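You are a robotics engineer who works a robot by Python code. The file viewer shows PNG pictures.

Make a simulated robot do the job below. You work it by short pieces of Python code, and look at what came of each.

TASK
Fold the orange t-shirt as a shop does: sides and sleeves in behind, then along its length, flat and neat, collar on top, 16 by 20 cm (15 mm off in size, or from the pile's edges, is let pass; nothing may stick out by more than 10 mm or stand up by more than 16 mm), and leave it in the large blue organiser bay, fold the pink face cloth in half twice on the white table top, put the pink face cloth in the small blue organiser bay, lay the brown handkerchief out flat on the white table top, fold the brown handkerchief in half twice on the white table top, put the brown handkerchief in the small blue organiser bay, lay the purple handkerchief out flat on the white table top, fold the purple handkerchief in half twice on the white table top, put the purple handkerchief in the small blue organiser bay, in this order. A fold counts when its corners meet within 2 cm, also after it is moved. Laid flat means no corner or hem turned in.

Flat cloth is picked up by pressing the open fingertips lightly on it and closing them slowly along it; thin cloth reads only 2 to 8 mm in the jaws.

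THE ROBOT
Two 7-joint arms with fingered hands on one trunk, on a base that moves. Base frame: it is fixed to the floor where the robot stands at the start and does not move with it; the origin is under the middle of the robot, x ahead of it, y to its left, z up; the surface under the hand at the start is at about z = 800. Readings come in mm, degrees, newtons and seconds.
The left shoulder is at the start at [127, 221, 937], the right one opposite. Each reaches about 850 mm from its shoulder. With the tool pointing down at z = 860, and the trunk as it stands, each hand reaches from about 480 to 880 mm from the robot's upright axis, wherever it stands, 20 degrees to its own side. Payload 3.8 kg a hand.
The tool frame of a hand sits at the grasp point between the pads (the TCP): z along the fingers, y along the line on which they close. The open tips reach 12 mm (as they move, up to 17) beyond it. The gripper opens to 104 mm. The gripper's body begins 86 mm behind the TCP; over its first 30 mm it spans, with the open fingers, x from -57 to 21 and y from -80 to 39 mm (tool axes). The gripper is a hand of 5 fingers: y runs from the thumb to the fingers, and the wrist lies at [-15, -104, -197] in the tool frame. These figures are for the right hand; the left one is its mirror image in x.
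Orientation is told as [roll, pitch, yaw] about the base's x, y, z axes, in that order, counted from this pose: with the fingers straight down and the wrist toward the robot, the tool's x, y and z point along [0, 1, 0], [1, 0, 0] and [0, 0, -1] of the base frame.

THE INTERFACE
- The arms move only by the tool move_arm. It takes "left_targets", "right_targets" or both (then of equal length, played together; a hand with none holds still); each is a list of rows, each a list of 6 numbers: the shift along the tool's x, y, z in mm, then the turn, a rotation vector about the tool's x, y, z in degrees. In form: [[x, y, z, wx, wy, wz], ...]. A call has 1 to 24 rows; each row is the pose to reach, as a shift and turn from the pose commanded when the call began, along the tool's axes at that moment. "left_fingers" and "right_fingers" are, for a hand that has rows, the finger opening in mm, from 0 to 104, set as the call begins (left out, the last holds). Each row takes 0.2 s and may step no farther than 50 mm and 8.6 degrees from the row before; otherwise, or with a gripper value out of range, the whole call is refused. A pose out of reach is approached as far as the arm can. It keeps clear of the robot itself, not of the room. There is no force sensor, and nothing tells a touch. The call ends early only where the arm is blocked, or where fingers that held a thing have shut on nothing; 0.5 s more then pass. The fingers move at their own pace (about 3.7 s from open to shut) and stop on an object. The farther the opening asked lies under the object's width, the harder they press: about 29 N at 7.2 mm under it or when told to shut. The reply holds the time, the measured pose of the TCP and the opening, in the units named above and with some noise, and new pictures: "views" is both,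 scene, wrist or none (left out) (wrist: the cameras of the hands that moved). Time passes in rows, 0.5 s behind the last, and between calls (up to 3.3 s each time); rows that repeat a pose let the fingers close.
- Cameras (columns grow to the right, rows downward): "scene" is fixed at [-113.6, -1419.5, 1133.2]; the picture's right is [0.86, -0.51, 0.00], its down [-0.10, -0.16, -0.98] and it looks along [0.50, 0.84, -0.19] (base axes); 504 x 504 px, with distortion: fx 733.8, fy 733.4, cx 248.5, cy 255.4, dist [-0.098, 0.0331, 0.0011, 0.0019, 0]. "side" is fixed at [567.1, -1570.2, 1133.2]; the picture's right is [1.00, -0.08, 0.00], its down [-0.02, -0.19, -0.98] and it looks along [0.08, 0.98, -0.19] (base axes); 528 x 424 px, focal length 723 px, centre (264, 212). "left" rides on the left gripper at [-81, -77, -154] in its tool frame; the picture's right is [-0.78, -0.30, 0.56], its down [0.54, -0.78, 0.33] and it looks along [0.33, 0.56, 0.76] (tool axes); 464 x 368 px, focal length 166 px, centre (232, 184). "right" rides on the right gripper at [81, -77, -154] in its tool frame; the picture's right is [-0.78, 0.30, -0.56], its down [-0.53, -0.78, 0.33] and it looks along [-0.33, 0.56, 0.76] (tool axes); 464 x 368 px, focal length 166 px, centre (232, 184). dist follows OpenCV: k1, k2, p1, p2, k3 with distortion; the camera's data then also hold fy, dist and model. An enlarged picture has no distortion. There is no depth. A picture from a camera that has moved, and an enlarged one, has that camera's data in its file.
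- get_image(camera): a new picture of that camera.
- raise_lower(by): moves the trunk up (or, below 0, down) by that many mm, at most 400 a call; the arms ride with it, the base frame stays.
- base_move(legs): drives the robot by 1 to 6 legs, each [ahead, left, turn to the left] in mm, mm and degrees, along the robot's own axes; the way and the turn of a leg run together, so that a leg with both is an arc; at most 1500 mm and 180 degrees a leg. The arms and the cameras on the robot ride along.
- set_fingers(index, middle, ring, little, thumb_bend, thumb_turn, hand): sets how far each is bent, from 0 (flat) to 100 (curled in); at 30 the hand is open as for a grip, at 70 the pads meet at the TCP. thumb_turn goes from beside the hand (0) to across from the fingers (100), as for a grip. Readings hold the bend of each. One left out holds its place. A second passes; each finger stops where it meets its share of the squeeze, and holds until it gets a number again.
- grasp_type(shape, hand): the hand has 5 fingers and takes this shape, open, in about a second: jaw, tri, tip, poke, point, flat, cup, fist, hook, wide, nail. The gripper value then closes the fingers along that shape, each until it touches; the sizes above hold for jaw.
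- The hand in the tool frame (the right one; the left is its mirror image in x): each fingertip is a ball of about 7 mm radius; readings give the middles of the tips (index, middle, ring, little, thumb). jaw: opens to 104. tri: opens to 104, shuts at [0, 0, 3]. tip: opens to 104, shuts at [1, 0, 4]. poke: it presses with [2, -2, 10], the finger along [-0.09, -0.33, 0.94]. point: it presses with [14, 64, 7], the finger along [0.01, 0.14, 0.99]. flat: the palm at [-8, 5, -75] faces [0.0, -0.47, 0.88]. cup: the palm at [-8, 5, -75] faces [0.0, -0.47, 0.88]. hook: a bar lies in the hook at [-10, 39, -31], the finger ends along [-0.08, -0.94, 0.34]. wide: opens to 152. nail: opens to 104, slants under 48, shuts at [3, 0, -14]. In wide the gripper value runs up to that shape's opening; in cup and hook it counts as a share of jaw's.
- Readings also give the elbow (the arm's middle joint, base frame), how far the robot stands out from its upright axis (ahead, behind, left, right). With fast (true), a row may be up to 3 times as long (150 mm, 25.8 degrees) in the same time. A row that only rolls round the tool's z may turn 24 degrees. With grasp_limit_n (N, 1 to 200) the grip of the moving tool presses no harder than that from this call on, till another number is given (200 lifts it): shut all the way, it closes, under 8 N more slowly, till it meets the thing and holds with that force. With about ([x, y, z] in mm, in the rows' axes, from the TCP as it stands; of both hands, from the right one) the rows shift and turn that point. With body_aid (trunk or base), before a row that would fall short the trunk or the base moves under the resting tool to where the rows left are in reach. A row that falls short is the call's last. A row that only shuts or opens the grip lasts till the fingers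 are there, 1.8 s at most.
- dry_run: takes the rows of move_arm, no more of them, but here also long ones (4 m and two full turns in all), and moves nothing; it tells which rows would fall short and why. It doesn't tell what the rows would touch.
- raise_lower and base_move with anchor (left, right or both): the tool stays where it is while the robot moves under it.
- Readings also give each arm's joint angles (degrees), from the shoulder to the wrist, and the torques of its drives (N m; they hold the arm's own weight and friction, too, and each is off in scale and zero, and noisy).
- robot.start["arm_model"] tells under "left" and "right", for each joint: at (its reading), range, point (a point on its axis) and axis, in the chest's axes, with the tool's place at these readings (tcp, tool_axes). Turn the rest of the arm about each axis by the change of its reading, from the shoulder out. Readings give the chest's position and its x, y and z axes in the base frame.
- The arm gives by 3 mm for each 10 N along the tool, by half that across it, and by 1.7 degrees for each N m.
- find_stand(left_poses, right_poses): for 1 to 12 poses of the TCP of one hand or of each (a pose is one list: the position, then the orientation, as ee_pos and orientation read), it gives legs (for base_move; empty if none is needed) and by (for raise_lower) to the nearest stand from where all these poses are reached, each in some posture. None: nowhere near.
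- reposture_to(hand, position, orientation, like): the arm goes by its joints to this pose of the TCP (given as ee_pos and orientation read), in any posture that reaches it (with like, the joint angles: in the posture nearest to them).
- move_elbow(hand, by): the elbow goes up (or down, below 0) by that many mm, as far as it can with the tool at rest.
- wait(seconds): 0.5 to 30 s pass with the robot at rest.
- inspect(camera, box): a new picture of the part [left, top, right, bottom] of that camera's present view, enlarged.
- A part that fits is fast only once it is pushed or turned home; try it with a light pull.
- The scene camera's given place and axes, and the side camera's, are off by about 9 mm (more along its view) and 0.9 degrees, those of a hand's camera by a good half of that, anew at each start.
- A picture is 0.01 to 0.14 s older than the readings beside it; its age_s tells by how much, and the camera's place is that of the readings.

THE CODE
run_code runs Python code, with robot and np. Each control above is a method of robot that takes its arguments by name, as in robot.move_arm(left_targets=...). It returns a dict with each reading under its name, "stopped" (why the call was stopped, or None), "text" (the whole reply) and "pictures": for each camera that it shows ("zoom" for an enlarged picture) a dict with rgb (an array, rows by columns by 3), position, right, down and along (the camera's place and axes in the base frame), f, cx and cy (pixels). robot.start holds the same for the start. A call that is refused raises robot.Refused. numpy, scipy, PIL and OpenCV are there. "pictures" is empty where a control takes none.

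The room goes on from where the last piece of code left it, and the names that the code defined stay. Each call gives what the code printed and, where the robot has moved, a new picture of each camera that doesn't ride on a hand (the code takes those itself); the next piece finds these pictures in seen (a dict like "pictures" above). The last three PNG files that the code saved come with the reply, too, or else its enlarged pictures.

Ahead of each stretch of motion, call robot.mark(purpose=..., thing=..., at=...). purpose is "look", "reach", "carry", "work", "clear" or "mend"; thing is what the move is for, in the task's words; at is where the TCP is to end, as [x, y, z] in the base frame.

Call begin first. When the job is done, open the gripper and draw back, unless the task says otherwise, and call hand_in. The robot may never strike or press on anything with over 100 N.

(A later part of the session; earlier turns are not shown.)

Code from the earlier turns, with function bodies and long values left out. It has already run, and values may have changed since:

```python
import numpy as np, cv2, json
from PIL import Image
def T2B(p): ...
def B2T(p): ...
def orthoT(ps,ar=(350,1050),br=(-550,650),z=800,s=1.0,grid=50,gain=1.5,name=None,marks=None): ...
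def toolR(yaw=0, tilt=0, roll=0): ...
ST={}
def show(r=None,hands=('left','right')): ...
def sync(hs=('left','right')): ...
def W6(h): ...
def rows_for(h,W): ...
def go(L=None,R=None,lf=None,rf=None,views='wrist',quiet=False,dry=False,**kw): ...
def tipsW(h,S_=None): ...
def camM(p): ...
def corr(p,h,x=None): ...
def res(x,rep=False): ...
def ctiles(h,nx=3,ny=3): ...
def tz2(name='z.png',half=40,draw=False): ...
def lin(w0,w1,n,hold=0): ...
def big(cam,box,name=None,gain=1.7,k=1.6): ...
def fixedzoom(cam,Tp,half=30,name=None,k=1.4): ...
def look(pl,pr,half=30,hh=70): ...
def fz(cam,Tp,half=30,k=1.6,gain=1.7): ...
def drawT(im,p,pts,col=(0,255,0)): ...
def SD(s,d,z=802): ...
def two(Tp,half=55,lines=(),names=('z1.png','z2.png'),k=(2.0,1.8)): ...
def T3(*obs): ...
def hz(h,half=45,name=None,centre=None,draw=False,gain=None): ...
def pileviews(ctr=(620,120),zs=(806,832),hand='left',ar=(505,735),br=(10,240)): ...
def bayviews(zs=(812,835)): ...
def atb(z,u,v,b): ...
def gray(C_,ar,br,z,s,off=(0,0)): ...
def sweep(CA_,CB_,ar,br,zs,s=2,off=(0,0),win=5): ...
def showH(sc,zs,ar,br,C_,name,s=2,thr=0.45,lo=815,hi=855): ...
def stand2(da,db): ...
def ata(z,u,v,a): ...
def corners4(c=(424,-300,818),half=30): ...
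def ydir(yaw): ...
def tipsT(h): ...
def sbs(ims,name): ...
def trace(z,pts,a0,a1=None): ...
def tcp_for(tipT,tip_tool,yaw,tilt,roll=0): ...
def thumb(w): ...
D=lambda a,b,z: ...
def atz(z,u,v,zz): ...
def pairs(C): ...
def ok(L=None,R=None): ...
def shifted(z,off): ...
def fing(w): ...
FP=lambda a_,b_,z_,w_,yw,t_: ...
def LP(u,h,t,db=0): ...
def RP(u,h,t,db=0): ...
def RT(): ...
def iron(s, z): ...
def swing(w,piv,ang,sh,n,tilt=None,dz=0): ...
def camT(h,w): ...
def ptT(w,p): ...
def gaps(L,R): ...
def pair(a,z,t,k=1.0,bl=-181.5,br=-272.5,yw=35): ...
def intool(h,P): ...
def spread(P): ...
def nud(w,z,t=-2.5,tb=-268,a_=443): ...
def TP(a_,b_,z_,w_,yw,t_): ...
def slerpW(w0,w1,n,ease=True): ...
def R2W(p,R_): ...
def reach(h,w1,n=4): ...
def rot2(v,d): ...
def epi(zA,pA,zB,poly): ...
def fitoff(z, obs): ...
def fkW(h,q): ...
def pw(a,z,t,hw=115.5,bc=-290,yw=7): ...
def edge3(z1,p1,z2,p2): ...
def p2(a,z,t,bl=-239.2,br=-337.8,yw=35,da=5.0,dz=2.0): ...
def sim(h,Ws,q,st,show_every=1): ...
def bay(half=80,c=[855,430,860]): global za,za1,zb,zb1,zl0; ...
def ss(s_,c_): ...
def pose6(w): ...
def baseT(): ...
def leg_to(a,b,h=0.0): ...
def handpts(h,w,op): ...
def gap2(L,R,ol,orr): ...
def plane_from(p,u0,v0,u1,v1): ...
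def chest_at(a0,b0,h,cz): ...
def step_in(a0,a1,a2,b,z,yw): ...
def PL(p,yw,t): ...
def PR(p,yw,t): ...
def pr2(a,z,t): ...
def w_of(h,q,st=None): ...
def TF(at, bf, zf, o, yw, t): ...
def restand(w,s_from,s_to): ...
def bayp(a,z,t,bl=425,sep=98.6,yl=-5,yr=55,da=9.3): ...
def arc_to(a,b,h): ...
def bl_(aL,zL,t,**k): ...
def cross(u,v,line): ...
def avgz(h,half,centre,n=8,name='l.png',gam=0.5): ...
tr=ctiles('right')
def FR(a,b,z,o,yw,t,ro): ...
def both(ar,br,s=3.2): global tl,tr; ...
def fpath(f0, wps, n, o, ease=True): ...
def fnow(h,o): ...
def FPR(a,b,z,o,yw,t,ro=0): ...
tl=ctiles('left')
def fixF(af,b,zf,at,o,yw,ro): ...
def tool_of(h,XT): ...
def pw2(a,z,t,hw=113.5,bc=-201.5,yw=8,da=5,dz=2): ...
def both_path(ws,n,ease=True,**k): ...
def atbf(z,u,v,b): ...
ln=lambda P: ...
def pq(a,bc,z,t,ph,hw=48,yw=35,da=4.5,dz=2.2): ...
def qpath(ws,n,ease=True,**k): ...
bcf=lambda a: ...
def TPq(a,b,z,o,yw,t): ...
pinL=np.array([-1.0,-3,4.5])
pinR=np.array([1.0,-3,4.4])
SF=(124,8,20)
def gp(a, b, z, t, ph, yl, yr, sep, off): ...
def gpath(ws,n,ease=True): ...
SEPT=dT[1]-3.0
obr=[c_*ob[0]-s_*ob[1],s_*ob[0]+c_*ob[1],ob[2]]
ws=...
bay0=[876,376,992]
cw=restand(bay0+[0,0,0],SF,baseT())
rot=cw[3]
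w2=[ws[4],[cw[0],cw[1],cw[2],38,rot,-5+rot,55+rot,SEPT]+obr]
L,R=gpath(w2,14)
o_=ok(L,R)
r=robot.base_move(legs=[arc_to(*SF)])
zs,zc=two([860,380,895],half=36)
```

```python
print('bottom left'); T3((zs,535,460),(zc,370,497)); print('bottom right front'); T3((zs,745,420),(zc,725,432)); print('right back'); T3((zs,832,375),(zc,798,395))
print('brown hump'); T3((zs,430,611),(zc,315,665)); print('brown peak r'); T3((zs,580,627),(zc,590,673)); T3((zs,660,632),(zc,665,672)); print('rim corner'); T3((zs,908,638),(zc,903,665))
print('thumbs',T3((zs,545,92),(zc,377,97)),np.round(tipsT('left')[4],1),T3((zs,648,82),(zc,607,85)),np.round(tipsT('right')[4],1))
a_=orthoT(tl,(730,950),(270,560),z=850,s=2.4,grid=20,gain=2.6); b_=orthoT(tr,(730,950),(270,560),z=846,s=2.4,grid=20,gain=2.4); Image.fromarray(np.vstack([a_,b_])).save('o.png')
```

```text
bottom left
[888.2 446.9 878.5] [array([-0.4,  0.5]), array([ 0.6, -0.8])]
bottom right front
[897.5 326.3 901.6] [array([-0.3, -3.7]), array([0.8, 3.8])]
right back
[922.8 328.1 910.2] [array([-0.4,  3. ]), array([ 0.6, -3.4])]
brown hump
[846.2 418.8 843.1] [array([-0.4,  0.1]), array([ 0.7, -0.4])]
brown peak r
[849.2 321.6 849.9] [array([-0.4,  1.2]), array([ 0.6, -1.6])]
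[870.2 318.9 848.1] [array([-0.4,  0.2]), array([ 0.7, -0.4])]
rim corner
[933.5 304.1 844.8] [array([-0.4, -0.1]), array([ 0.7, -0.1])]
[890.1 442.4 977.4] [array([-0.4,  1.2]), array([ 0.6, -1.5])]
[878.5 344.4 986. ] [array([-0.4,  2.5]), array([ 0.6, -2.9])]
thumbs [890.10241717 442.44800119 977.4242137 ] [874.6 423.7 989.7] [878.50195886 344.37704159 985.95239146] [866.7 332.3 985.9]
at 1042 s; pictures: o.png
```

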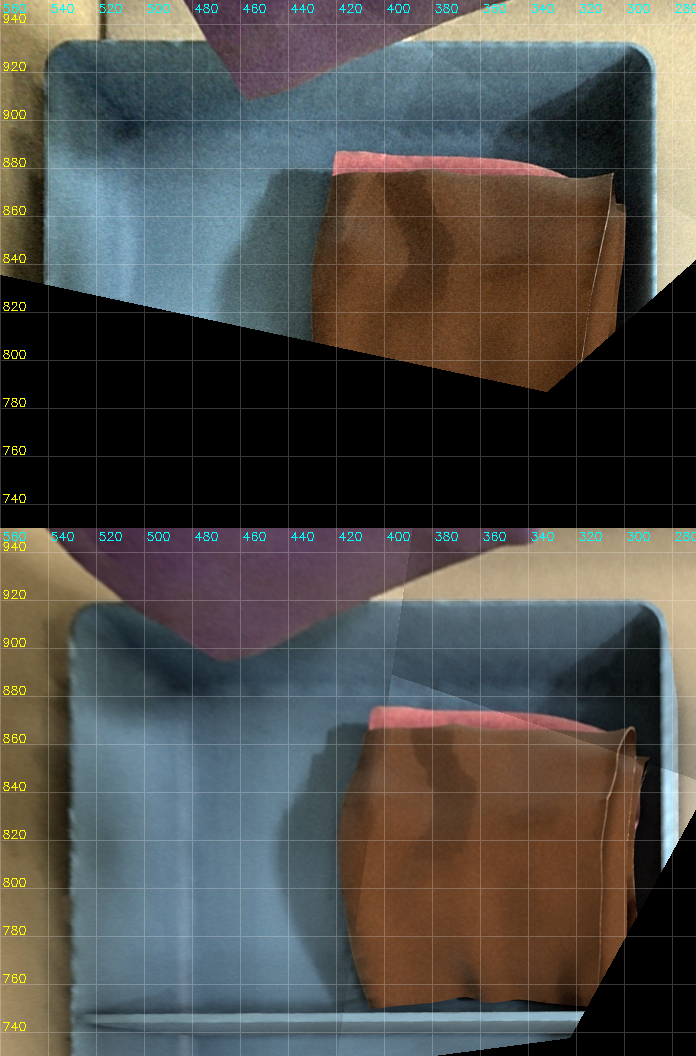

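```python
pL=ptT(W6('left'),pinL); pR=ptT(W6('right'),pinR); print(pL,pR,pL-pR)
cur=list((pL+pR)/2)+[38,0,-5,55,float((pL-pR)[1]-4)]+[float((pL-pR)[0]),4.0,float((pL-pR)[2])]
ob=[8.5,4.0,11.0]; SB=82.0
def bw(aL,zL,t,b=372,yl=-13,yr=47,ph=0): return [aL-ob[0]/2,b,zL-ob[2]/2,t,ph,yl,yr,SB]+ob
wsA=[cur,bw(880,965,36)]
LA,RA=gpath(wsA,7); print(ok(LA,RA),gap2(LA,RA,4,4))
wsB=[wsA[-1],bw(880,928,35),bw(855,925,34),bw(832,914,33),bw(815,897,31),bw(806,880,29),bw(803,868,27)]
LB,RB=gpath(wsB,16); print(ok(LA+LB,RA+RB),gap2(LB,RB,4,4))
ql=sim('left',LA+LB,np.array(ST['left_joint angles'],float),stand2(0,0),3); qr=sim('right',RA+RB,np.array(ST['right_joint angles'],float),stand2(0,0),3)
```

```text
[879.94233412 422.80080109 994.50569719] [869.490016   337.49297436 989.58185981] [10.45231812 85.30782673  4.92383738]
(True, 'every row is in reach\nleft fingertips at the last pose, as now bent (base frame): [[705.0, 675.0, 969.0], [701.0, 693.0, 967.0], [694.0, 707.0, 969.0], [686.0, ') [71, 70, 70, 70, 70, 70, 70]
(False, 'left hand would fall short: row 8, 9, 10, 11, 12 (row 8: joint 3 at its end (1 is at the shoulder); short by 6.0 mm and 0.0 degrees; another posture of the arm ') [70, 70, 70, 70, 69, 69, 68, 68, 67, 67, 66, 65, 64, 63, 62, 62]
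[880. 423. 997.  -6.  38.   0.] err 0 0 [ 115.   11. -145.   34.   45.   16.   93.] elb [ 364.  380. 1144.] wr [ 679.  458. 1089.]
[880. 419. 982. -10.  37.   0.] err 0 0 [ 110.    9. -145.   25.   39.   24.   99.] elb [ 372.  371. 1119.] wr [ 683.  468. 1078.]
[880. 416. 970. -13.  36.   0.] err 2 0 [ 104.    5. -144.   12.   34.   32.  103.] elb [ 379.  354. 1087.] wr [ 686.  474. 1068.]
[880. 416. 943. -13.  35.   0.] err 7 0 [ 104.    7. -143.   17.   37.   29.   98.] elb [ 377.  361. 1086.] wr [ 684.  470. 1044.]
[866. 416. 932. -13.  34.   0.] err 0 0 [ 106.   11. -141.   26.   37.   26.   94.] elb [ 369.  378. 1099.] wr [ 677.  475. 1035.]
[831. 416. 918. -13.  33.   0.] err 0 0 [ 113.   22. -135.   49.   39.   17.   81.] elb [ 336.  425. 1132.] wr [ 644.  474. 1027.]
[811. 416. 896. -13.  30.   0.] err 0 0 [ 114.   25. -136.   55.   39.   14.   80.] elb [ 326.  437. 1134.] wr [ 630.  473. 1014.]
[804. 416. 877. -13.  28.   0.] err 0 0 [ 114.   24. -138.   56.   39.   14.   81.] elb [ 328.  434. 1134.] wr [ 628.  472. 1003.]
[804. 416. 873. -13.  27.   0.] err 0 0 [ 114.   24. -139.   55.   39.   14.   83.] elb [ 330.  432. 1134.] wr [ 629.  472. 1002.]
[870. 336. 991.  54.  38.   0.] err 0 0 [ 116.    1. -137.   40.   44.    8.   90.] elb [ 526.  -57. 1148.] wr [ 764.  162. 1084.]
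[871. 332. 974.  50.  37.   0.] err 0 0 [ 114.    3. -132.   43.   44.    1.   87.] elb [ 529.  -63. 1143.] wr [ 754.  167. 1069.]
[872. 328. 959.  47.  36.   0.] err 0 0 [ 112.    4. -128.   45.   42.   -5.   85.] elb [ 532.  -67. 1135.] wr [ 746.  171. 1058.]
[872. 328. 932.  47.  35.   0.] err 0 0 [ 108.    4. -124.   43.   37.   -5.   84.] elb [ 534.  -65. 1113.] wr [ 747.  172. 1032.]
[858. 328. 920.  47.  34.   0.] err 0 0 [ 107.    7. -120.   48.   34.   -9.   84.] elb [ 538.  -77. 1111.] wr [ 734.  174. 1024.]
[823. 328. 907.  47.  33.   0.] err 0 0 [ 106.   11. -114.   60.   27.  -18.   85.] elb [ 545.  -99. 1108.] wr [ 701.  176. 1016.]
[803. 329. 885.  47.  30.   0.] err 0 0 [ 106.   12. -115.   64.   28.  -20.   86.] elb [ 545. -100. 1106.] wr [ 685.  180. 1003.]
[796. 329. 866.  47.  28.   0.] err 0 0 [ 106.   10. -118.   63.   32.  -20.   84.] elb [ 543.  -93. 1105.] wr [682. 184. 992.]
[796. 329. 862.  47.  27.   0.] err 0 0 [ 106.    9. -119.   62.   33.  -20.   84.] elb [ 542.  -90. 1106.] wr [682. 185. 991.]
at 1042 s; pictures: scene, side
```

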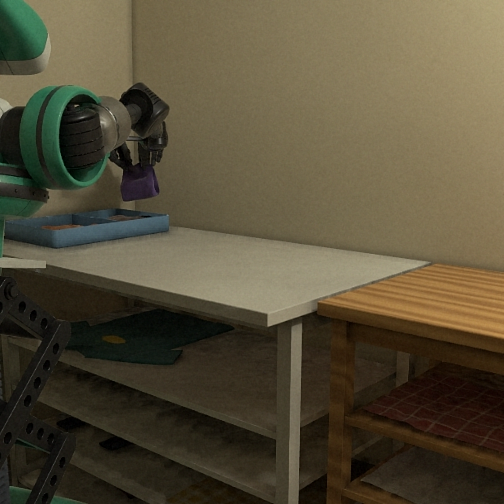

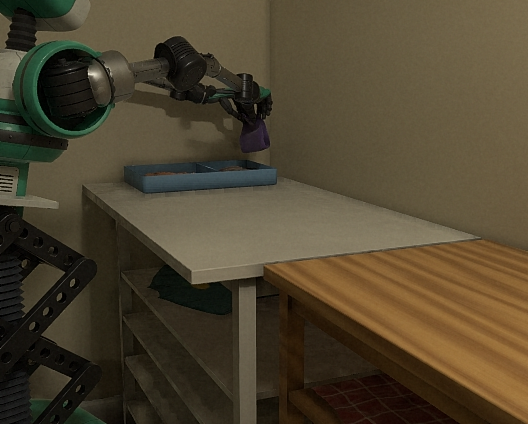

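```python
wsA=[cur,bw(878,962,41,yl=-9,yr=50)]
LA,RA=gpath(wsA,7); print(ok(LA,RA)[0],gap2(LA,RA,4,4))
wsB=[wsA[-1],bw(877,928,41,yl=-9,yr=50),bw(854,925,39,yl=-11,yr=49),bw(832,914,36),bw(815,897,33),bw(806,880,30),bw(803,868,28)]
LB,RB=gpath(wsB,16); print(ok(LA+LB,RA+RB),gap2(LB,RB,4,4))
if ok(LA+LB,RA+RB)[0]:
    robot.mark(purpose='carry',thing='purple handkerchief',at=T2B(LB[-1][:3]).tolist())
    go(LA,RA)
    zs,zc=two([870,380,890],half=32)
    tl=ctiles('left'); tr=ctiles('right')
    a_=orthoT(tl,(730,950),(270,560),z=856,s=2.4,grid=20,gain=2.6); b_=orthoT(tr,(730,950),(270,560),z=845,s=2.4,grid=20,gain=2.4); Image.fromarray(np.vstack([a_,b_])).save('o.png')
```

```text
True [71, 71, 71, 71, 71, 71, 71]
(True, 'every row is in reach\nleft fingertips at the last pose, as now bent (base frame): [[633.0, 650.0, 871.0], [629.0, 668.0, 869.0], [622.0, 682.0, 872.0], [616.0, ') [71, 71, 71, 71, 71, 71, 70, 70, 70, 69, 68, 66, 65, 64, 63, 62]
t 1044.6 base [108.4, 54.2, 39.5] chest [132.0, 71.2, 1104.8] 11.5
left T [877.7 417.1 966.7] rpyT [ -0.1 -40.7  -8.8] w 0.0 q [108, 16, -126, 35, 36, 16, 83] elb [ 357.  399. 1111.]
right T [869.6 328.8 956. ] rpyT [ -0.1 -41.1  50.2] w 0.0 q [101, 11, -102, 48, 28, -7, 71] elb [ 545.  -95. 1087.]
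    left meas-cmd [ 0.2  1.  -0.7] tips [[-5.6, 6.2, 4.7], [12.1, 2.2, 5.8], [27.6, -0.6, 1.0], [-0.6, -10.2, 4.9]] tq [13.85, 0.13, 5.41, -3.69, 0.44, -0.02, -0.02]
    right meas-cmd [-0.2  0.9 -0.3] tips [[6.5, 5.2, 4.7], [-11.6, 4.9, 4.4], [-27.5, 0.9, -0.2], [0.3, -9.9, 3.7]] tq [16.15, 2.0, 8.12, -1.7, -0.14, 0.3, 0.03]
at 1045 s; pictures: scene, side, z1.png, z2.png, o.png
```

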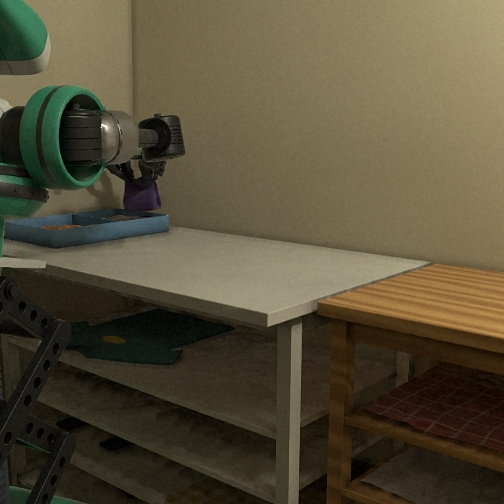

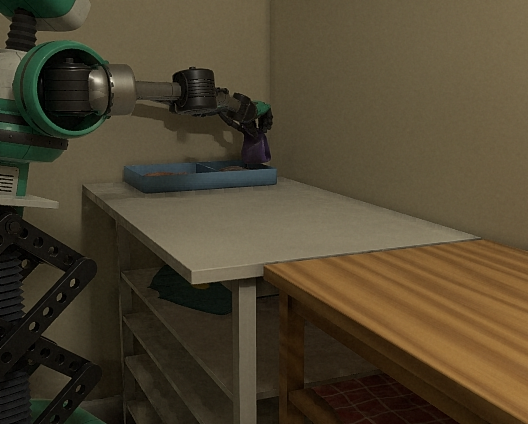

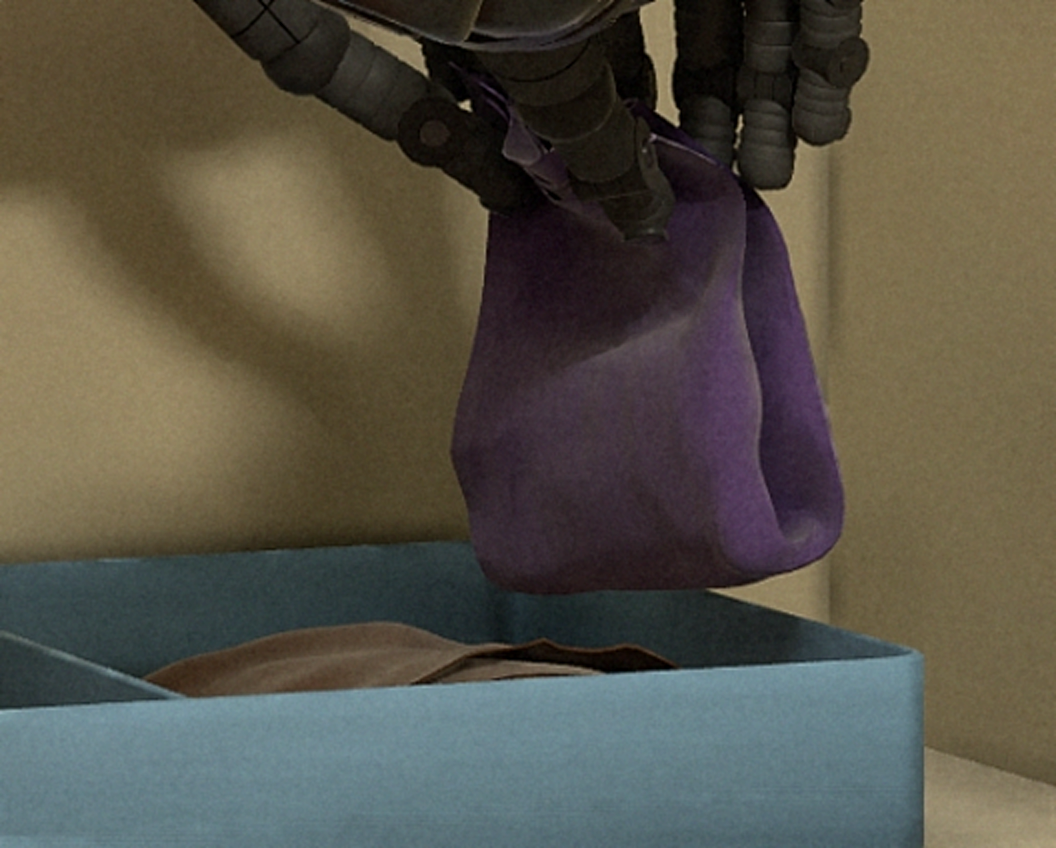

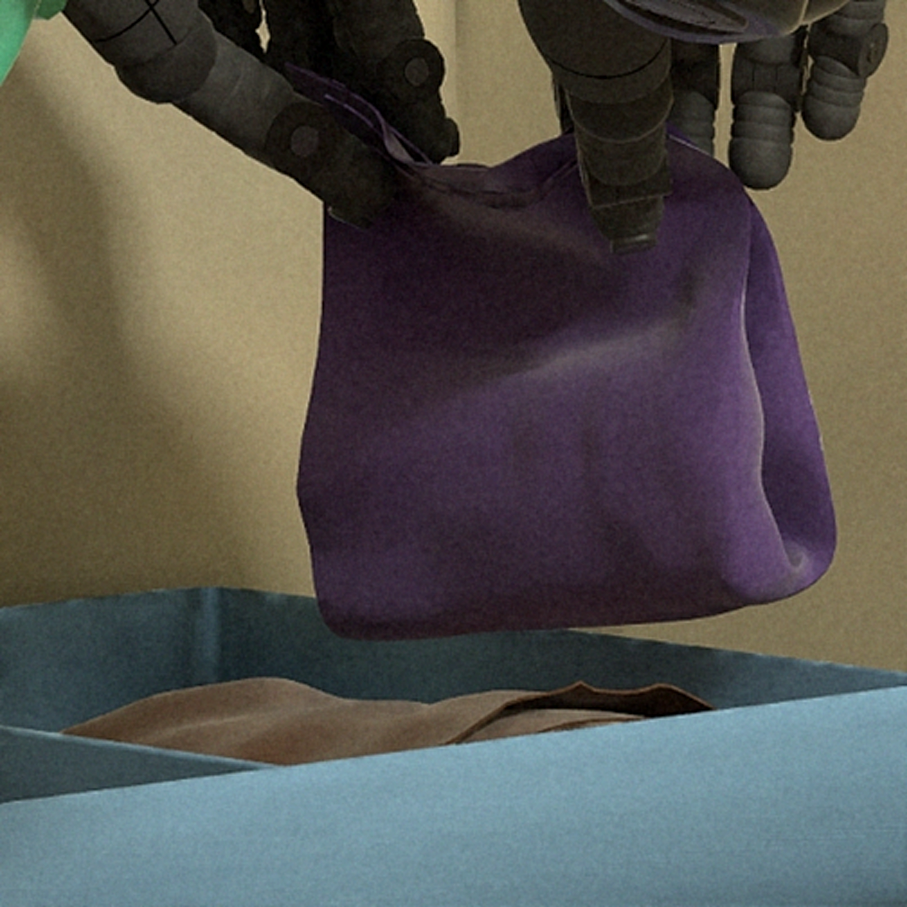

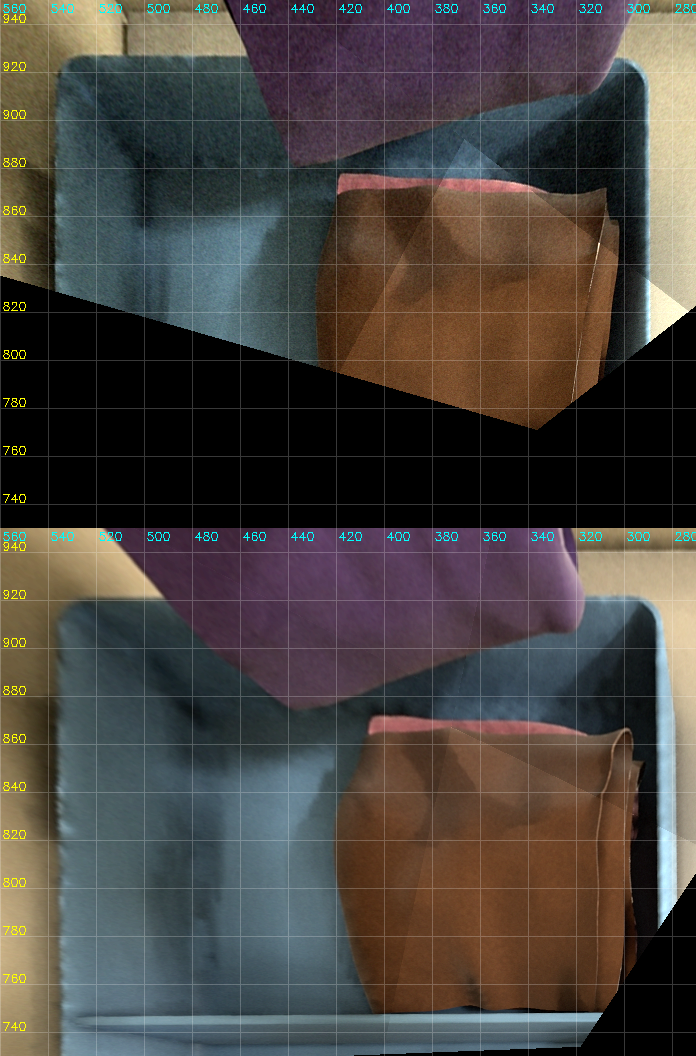

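```python
show(robot.get_image(camera='side'))
zl,iml=hz('left',110,name='hl.png',centre=[880,375,890])
zr,imr=hz('right',110,name='hr.png',centre=[880,375,890])
zs,ims=fz('side',[860,372,890],45,k=2.0); Image.fromarray(ims).save('z1.png')
```

```text
t 1044.6 base [108.4, 54.2, 39.5] chest [132.0, 71.2, 1104.8] 11.5
left T [877.7 417.1 966.7] rpyT [ -0.1 -40.7  -8.8] w 0.0 q [108, 16, -126, 35, 36, 16, 83] elb [ 357.  399. 1111.]
right T [869.6 328.8 956. ] rpyT [ -0.1 -41.1  50.2] w 0.0 q [101, 11, -102, 48, 28, -7, 71] elb [ 545.  -95. 1087.]
at 1045 s; pictures: hl.png, hr.png, z1.png
```

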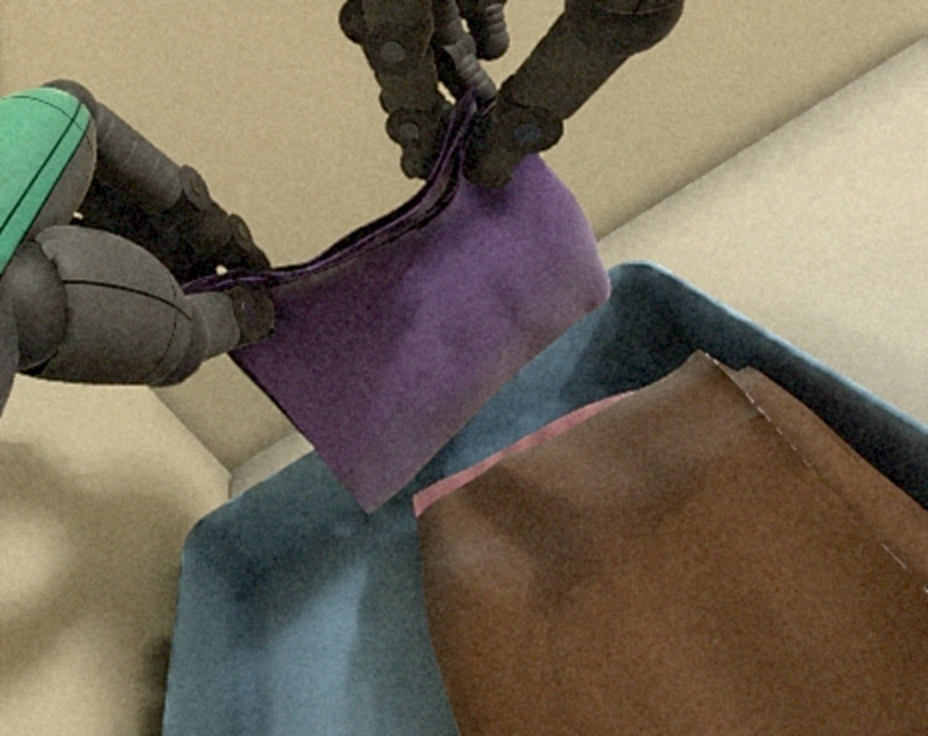

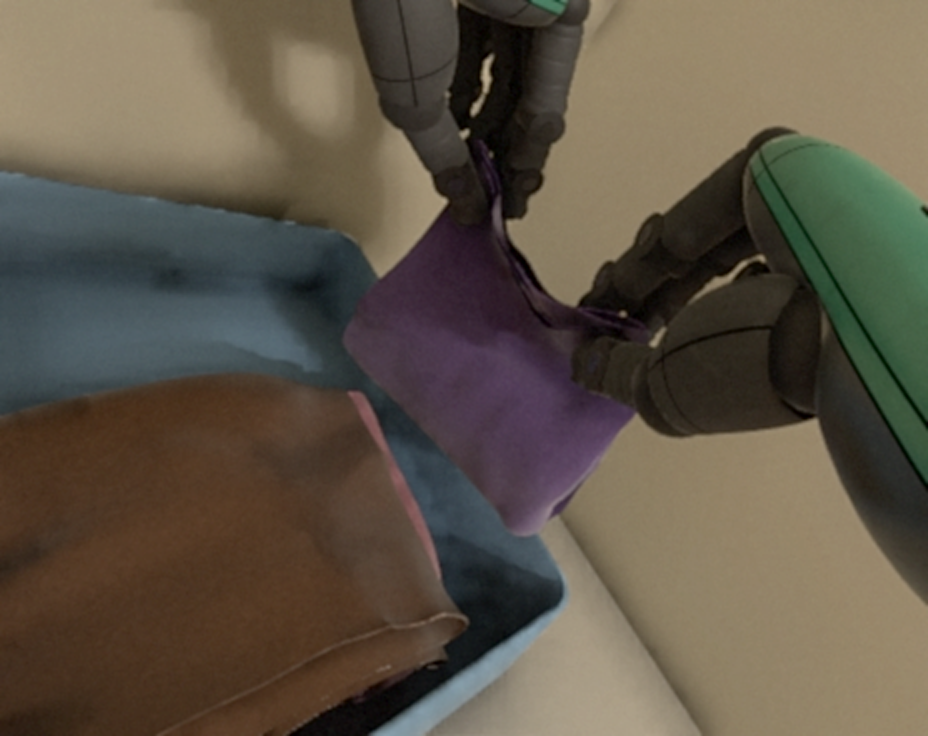

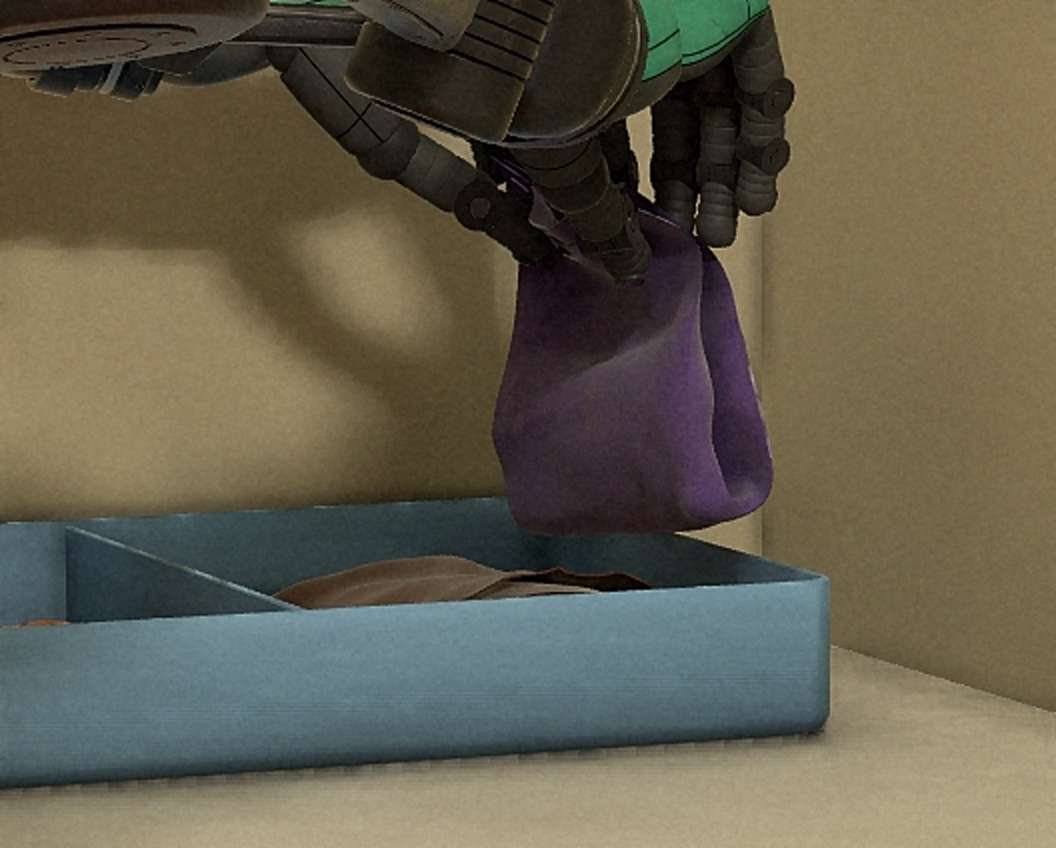

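```python
wsB=[bw(878,962,41,yl=-9,yr=50), bw(873,929,41,yl=-9,yr=50), bw(852,925,39,yl=-11,yr=49), bw(832,914,36), bw(815,897,33), bw(806,880,30), bw(803,868,28)]
print(ob,SB)
LB,RB=gpath(wsB,16)
print(np.round(LB,1))
o=ok(LB,RB); print(o)
if o[0]:
    robot.mark(purpose='carry',thing='purple handkerchief',at=T2B(LB[-1][:3]).tolist())
    go(LB[:9],RB[:9])
    zl,iml=hz('left',110,name='hl.png',centre=[850,375,870])
    zr,imr=hz('right',110,name='hr.png',centre=[850,375,870])
    zs,ims=fz('side',[850,372,870],45,k=2.0); Image.fromarray(ims).save('z1.png')
```

```text
[8.5, 4.0, 11.0] 82.0
[[877.3 416.1 958.6  -9.   41.    0. ]
 [876.4 416.1 948.8  -9.   41.    0. ]
 [874.8 416.1 939.6  -9.   41.    0. ]
 [872.3 416.1 934.2  -9.   41.    0. ]
 [864.5 416.1 932.3  -9.7  40.4   0. ]
 [853.1 416.1 930.7 -10.9  39.2   0. ]
 [844.1 416.1 927.2 -11.9  38.    0. ]
 [835.7 416.  922.1 -12.9  36.6   0. ]
 [827.9 416.  916.1 -13.   35.3   0. ]
 [820.7 416.  909.2 -13.   34.1   0. ]
 [815.1 416.  902.1 -13.   32.9   0. ]
 [810.8 415.9 895.2 -13.   31.7   0. ]
 [807.7 415.9 888.6 -13.   30.5   0. ]
 [805.7 415.9 882.6 -13.   29.5   0. ]
 [804.5 415.9 877.5 -13.   28.7   0. ]
 [803.7 415.9 873.4 -13.   28.    0. ]]
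(True, 'every row is in reach\nleft fingertips at the last pose, as now bent (base frame): [[633.0, 650.0, 871.0], [629.0, 668.0, 869.0], [622.0, 682.0, 872.0], [616.0, ')
t 1046.9 base [108.4, 54.2, 39.5] chest [131.8, 71.3, 1104.8] 11.5
left T [827.5 417.  915.9] rpyT [ -0.1 -35.5 -12.8] w 0.0 q [109, 27, -125, 53, 34, 14, 77] elb [ 324.  442. 1116.]
right T [819.4 328.9 904.9] rpyT [ -0.2 -35.4  47.3] w 0.0 q [94, 16, -94, 63, 22, -22, 69] elb [ 547. -117. 1057.]
    left meas-cmd [-0.4  1.  -0.2] tips [[-5.6, 6.2, 4.7], [12.1, 2.2, 5.8], [27.6, -0.6, 1.0], [-0.6, -10.2, 4.9]] tq [12.53, -0.51, 6.97, -3.18, 0.35, 0.1, 0.02]
    right meas-cmd [-0.6  0.7 -0.2] tips [[6.5, 5.2, 4.7], [-11.6, 4.9, 4.4], [-27.5, 0.9, -0.2], [0.3, -9.9, 3.7]] tq [15.63, 1.57, 8.93, 0.46, -0.27, 0.4, 0.06]
at 1047 s; pictures: scene, side, hl.png, hr.png, z1.png
```

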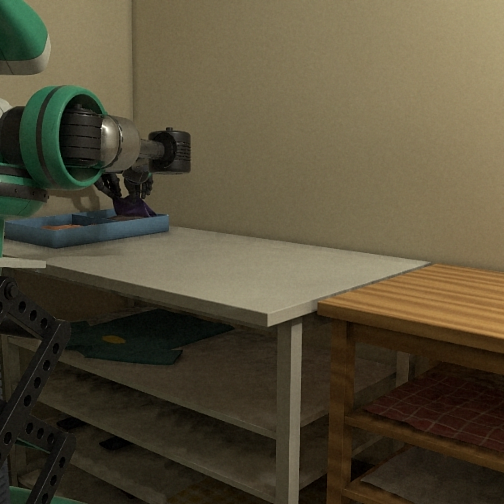

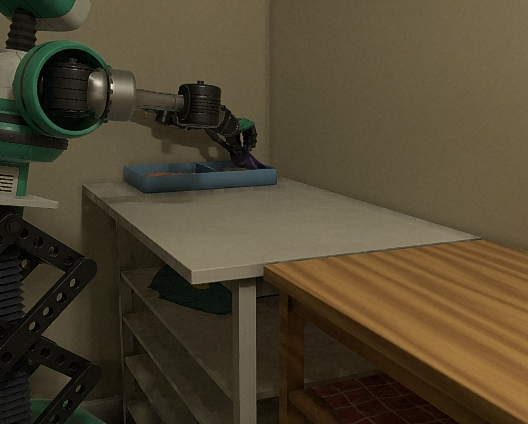

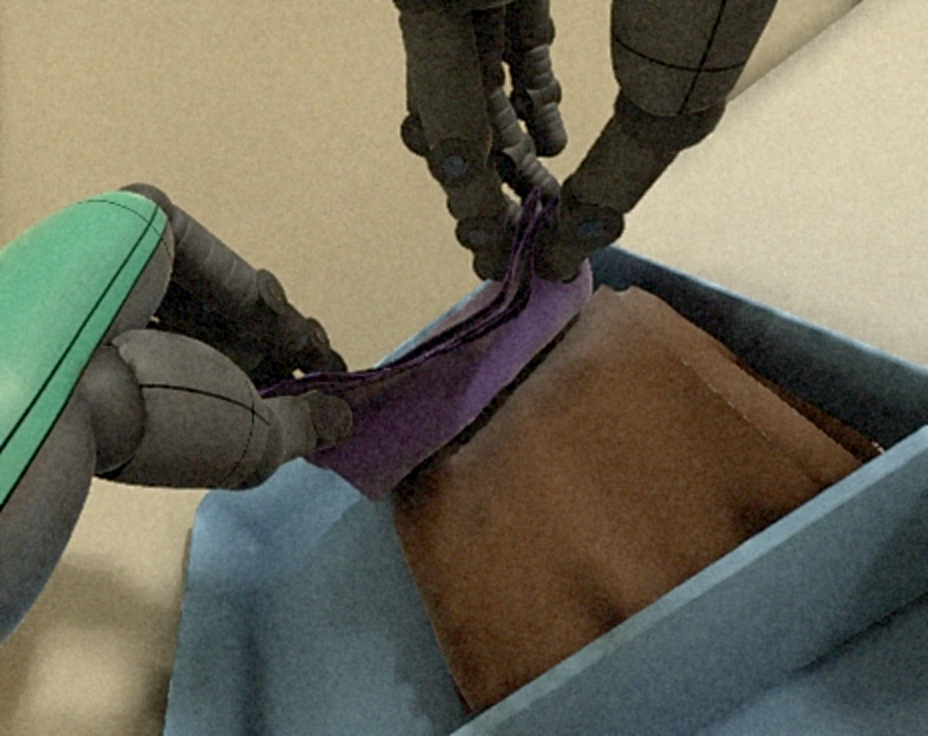

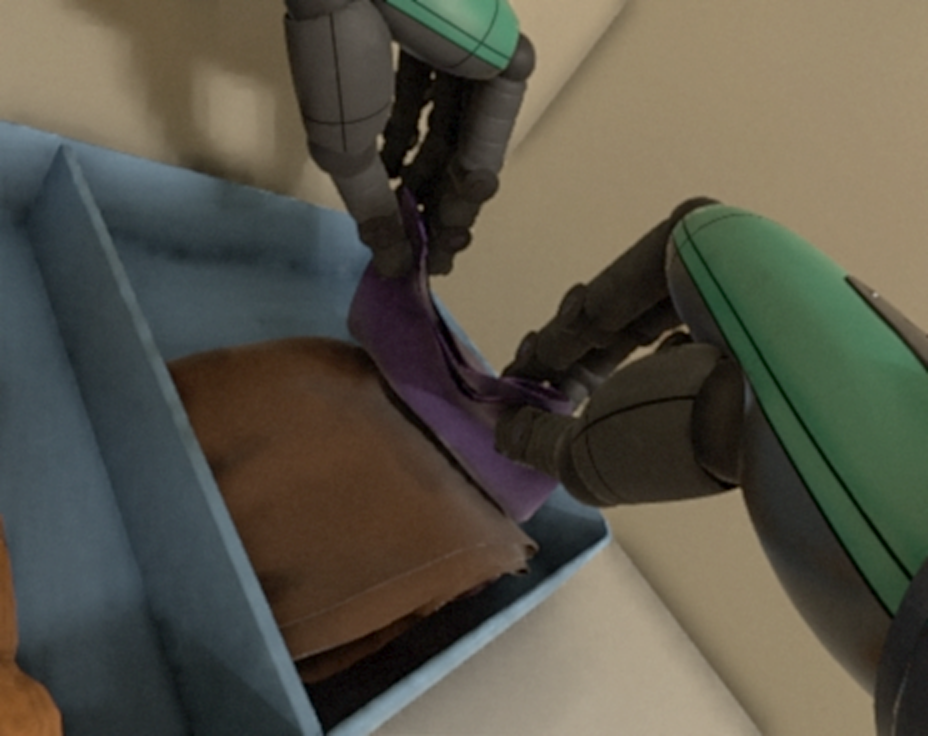

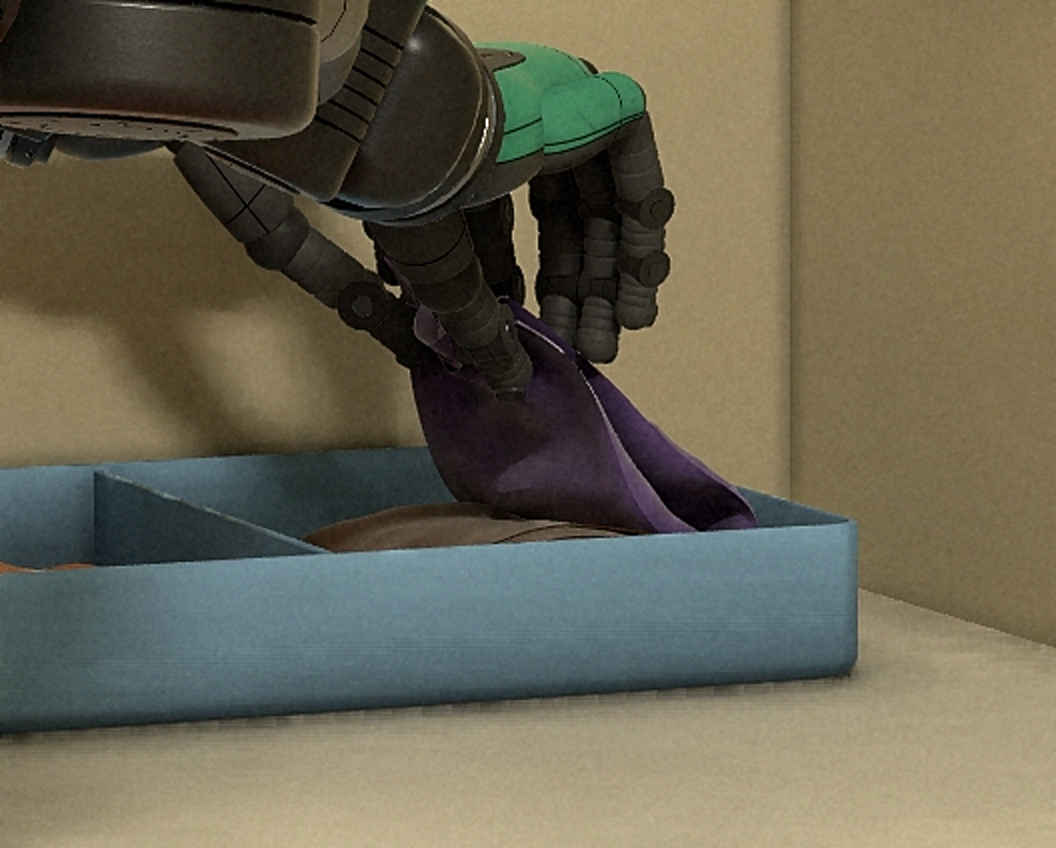

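```python
ws2=[bw(828.6,911.5,35.3), bw(817,897,33), bw(809,880,30), bw(806,868,28)]
ws2[0]=bw(828.6,910.7,35.3)
L2,R2=gpath(ws2,7)
print(np.round(LB[8],1),np.round(gp(*ws2[0][:8],ws2[0][8:])[0],1)); print(np.round(L2,1))
o=ok(L2,R2); print(o)
if o[0]:
    go(L2,R2)
    zl,iml=hz('left',110,name='hl.png',centre=[825,375,860])
    zr,imr=hz('right',110,name='hr.png',centre=[825,375,860])
    zs,ims=fz('side',[840,372,865],40,k=2.0); Image.fromarray(ims).save('z1.png')
    print(np.round(tipsT('left'),1) if 'tipsT' in globals() else '')
```

```text
[827.9 416.  916.1 -13.   35.3   0. ] [828.7 416.  916.1 -13.   35.3   0. ]
[[825.1 416.  912.5 -13.   34.7   0. ]
 [820.4 416.  907.  -13.   33.8   0. ]
 [815.9 416.  900.  -13.   32.6   0. ]
 [812.  415.9 892.1 -13.   31.2   0. ]
 [809.3 415.9 884.4 -13.   29.8   0. ]
 [807.6 415.9 877.9 -13.   28.7   0. ]
 [806.7 415.9 873.4 -13.   28.    0. ]]
(True, 'every row is in reach\nleft fingertips at the last pose, as now bent (base frame): [[636.0, 651.0, 871.0], [632.0, 669.0, 869.0], [625.0, 683.0, 872.0], [619.0, ')
t 1048.8 base [108.4, 54.2, 39.5] chest [132.0, 71.2, 1104.8] 11.5
left T [807.4 417.1 873.8] rpyT [  0.1 -28.  -13. ] w 0.0 q [112, 25, -135, 55, 33, 14, 84] elb [ 328.  437. 1126.]
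right T [798.4 329.7 862.6] rpyT [  0.2 -27.9  47. ] w 0.0 q [95, 13, -99, 62, 34, -25, 63] elb [ 545. -106. 1059.]
    left meas-cmd [0.6 1.2 0.4] tips [[-5.6, 6.2, 4.7], [12.1, 2.2, 5.8], [27.6, -0.6, 1.0], [-0.6, -10.2, 4.9]] tq [12.78, -0.27, 6.4, -3.49, 0.3, -0.16, -0.03]
    right meas-cmd [-0.3  1.   0.3] tips [[6.5, 5.2, 4.7], [-11.6, 4.9, 4.4], [-27.5, 0.9, -0.2], [0.3, -9.9, 3.7]] tq [15.06, 1.28, 9.01, -0.83, -0.4, 0.48, 0.1]
[[813.6 409.9 872.6]
 [814.6 427.8 869.7]
 [813.5 444.  872.7]
 [813.  460.4 884.8]
 [800.7 418.  864.7]]
at 1049 s; pictures: scene, side, hl.png, hr.png, z1.png
```

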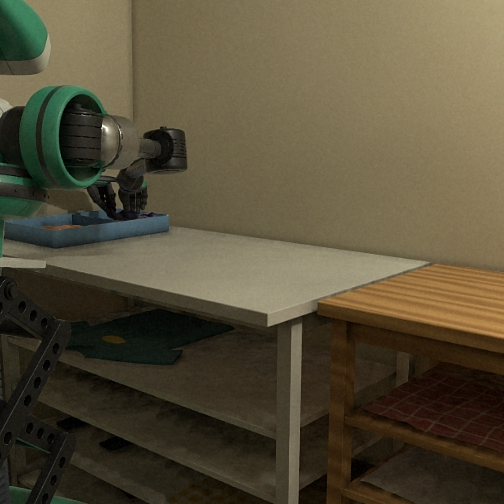

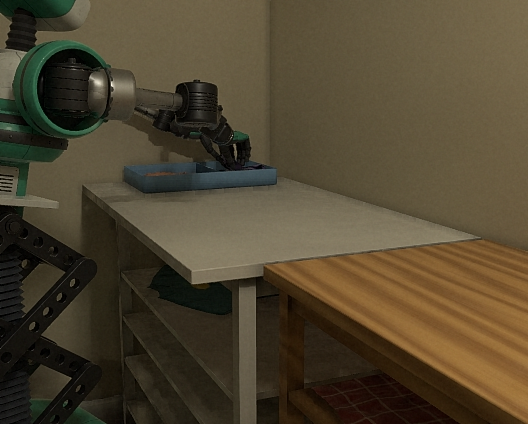

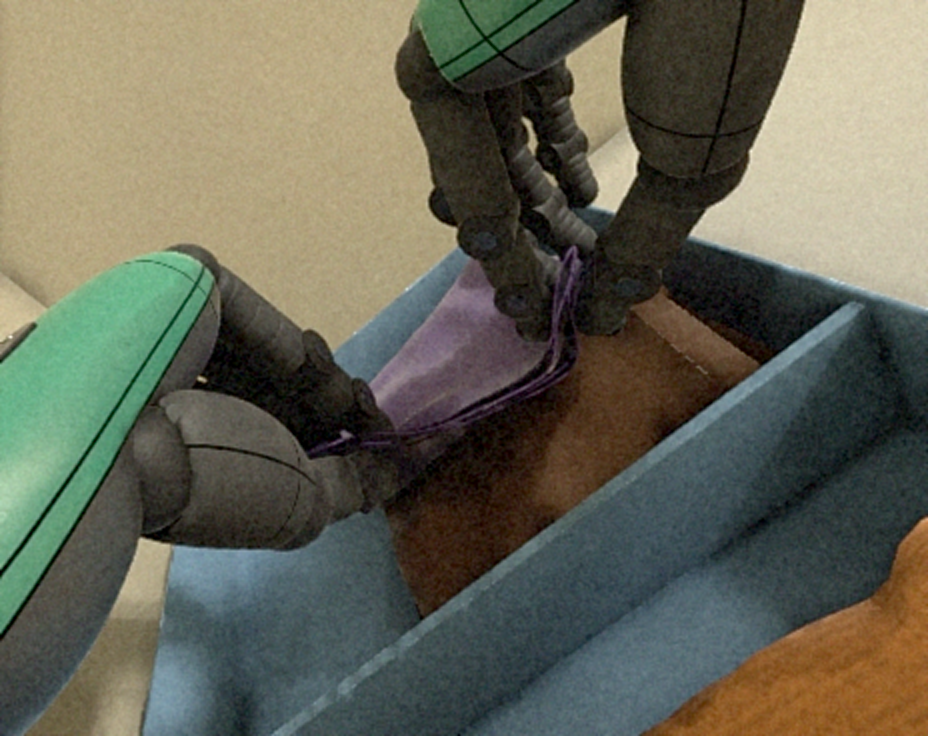

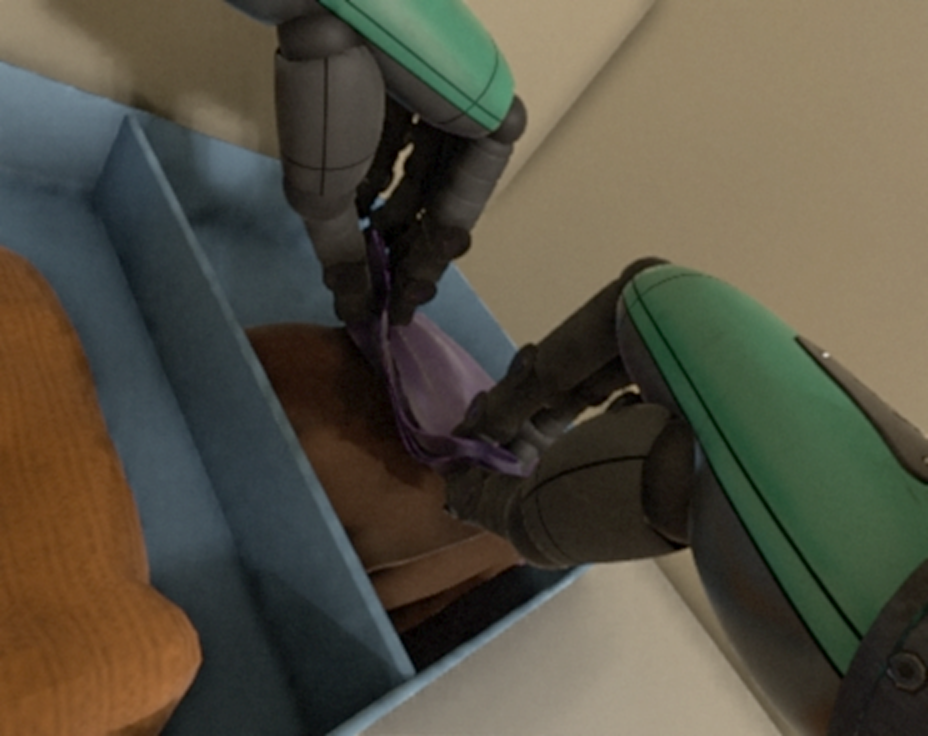

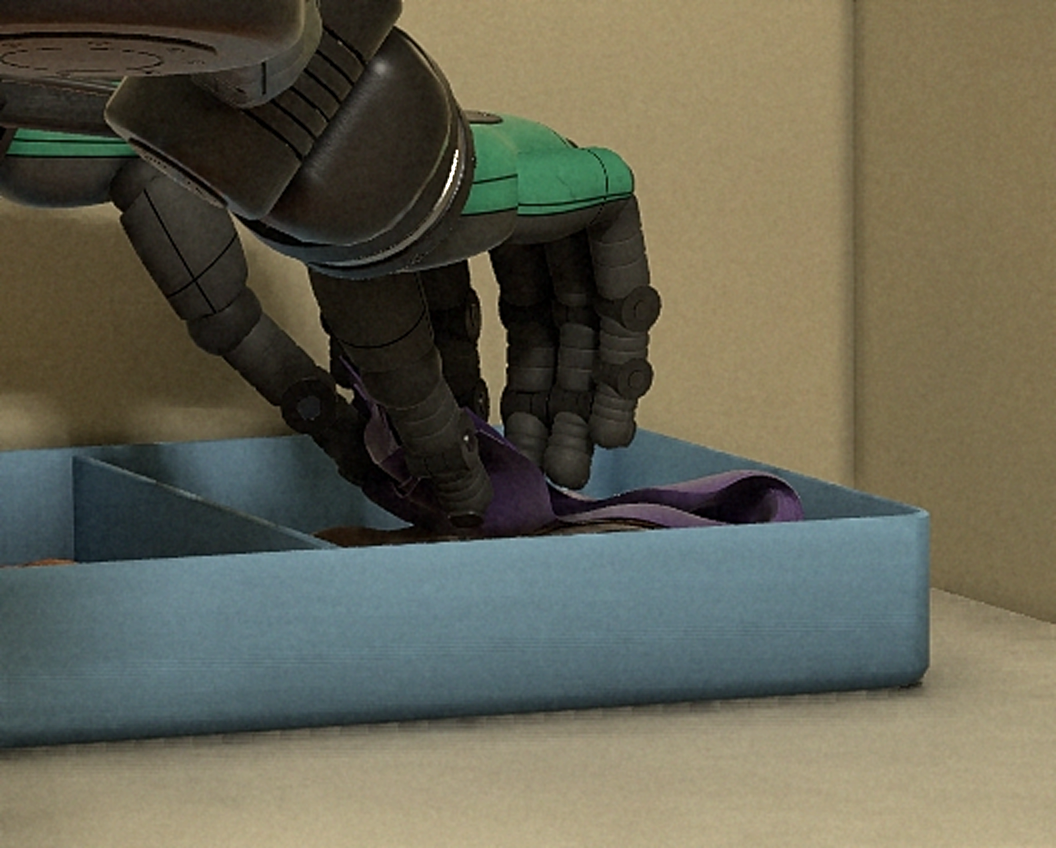

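```python
print(np.round(tipsT('right'),1))
fl=fnow('left',0); fr=fnow('right',0); print(np.round(fl,1),np.round(fr,1))
n=8
oo=np.minimum(44,5.6*(np.arange(n)+1.0))
tt=np.interp(oo,[0,12,28,44],[28,21,11,5])
dz=np.interp(oo,[0,20,44],[0,1.5,3])
da=np.interp(oo,[0,44],[0,-1])
Lr=[FPR(fl[0]+da[i],fl[1],fl[2]+dz[i],oo[i],-13,tt[i]) for i in range(n)]
Rr=[FPR(fr[0]+da[i],fr[1],fr[2]+dz[i],oo[i],47-7*(i+1)/n*0,tt[i]) for i in range(n)]
for i in range(n):
    tl=B2T(T2B(Lr[i][:3])+toolR(*Lr[i][3:])@np.array(thumb(oo[i]))); tr=B2T(T2B(Rr[i][:3])+toolR(*Rr[i][3:])@np.array(thumb(oo[i])))
    print(oo[i].round(1),tt[i].round(1),np.round(Lr[i][:3],1),np.round(tl,1),'|',np.round(Rr[i][:3],1),np.round(tr,1))
print(ok(Lr,Rr))
try: print(gap2(Lr[-1],Rr[-1],44,44))
except Exception as e: print(e)
```

```text
[[798.2 339.2 860.9]
 [811.2 326.5 861. ]
 [819.  311.5 863.1]
 [827.  297.8 874.1]
 [793.3 324.8 854.7]]
[815.2 413.9 873.5 -13.   28.   -0. ] [804.5 335.1 862.4  47.   28.    0. ]
5.6 24.7 [804.2 416.4 873.1] [796.3 418.6 865.7] | [796.8 326.9 862. ] [791.  321.1 854.6]
11.2 21.5 [801.5 417.  873.2] [790.6 419.8 865.2] | [794.9 325.  862.1] [787.  317.  854.1]
16.8 18.0 [798.7 417.6 873.6] [784.8 421.1 865.4] | [792.9 323.  862.5] [782.9 312.7 854.4]
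22.4 14.5 [795.9 418.2 874.3] [778.9 422.5 866.3] | [790.9 321.  863.2] [778.7 308.4 855.2]
28.0 11.0 [793.1 418.9 875.3] [773.  423.8 867.9] | [788.9 319.  864.2] [774.5 304.  856.8]
33.6 8.9 [790.3 419.5 876. ] [767.2 425.1 868.9] | [786.9 316.9 864.9] [770.5 299.8 857.8]
39.2 6.8 [787.4 420.1 876.9] [761.5 426.4 870.4] | [784.8 314.9 865.8] [766.4 295.6 859.3]
44.0 5.0 [785.  420.6 877.9] [756.6 427.5 872. ] | [783.1 313.2 866.8] [762.9 292.  860.9]
(True, 'every row is in reach\nleft fingertips at the last pose, as now bent (base frame): [[612.0, 649.0, 873.0], [608.0, 666.0, 872.0], [603.0, 681.0, 876.0], [602.0, ')
'numpy.float64' object is not iterable
at 1049 s; pictures: scene, side
```

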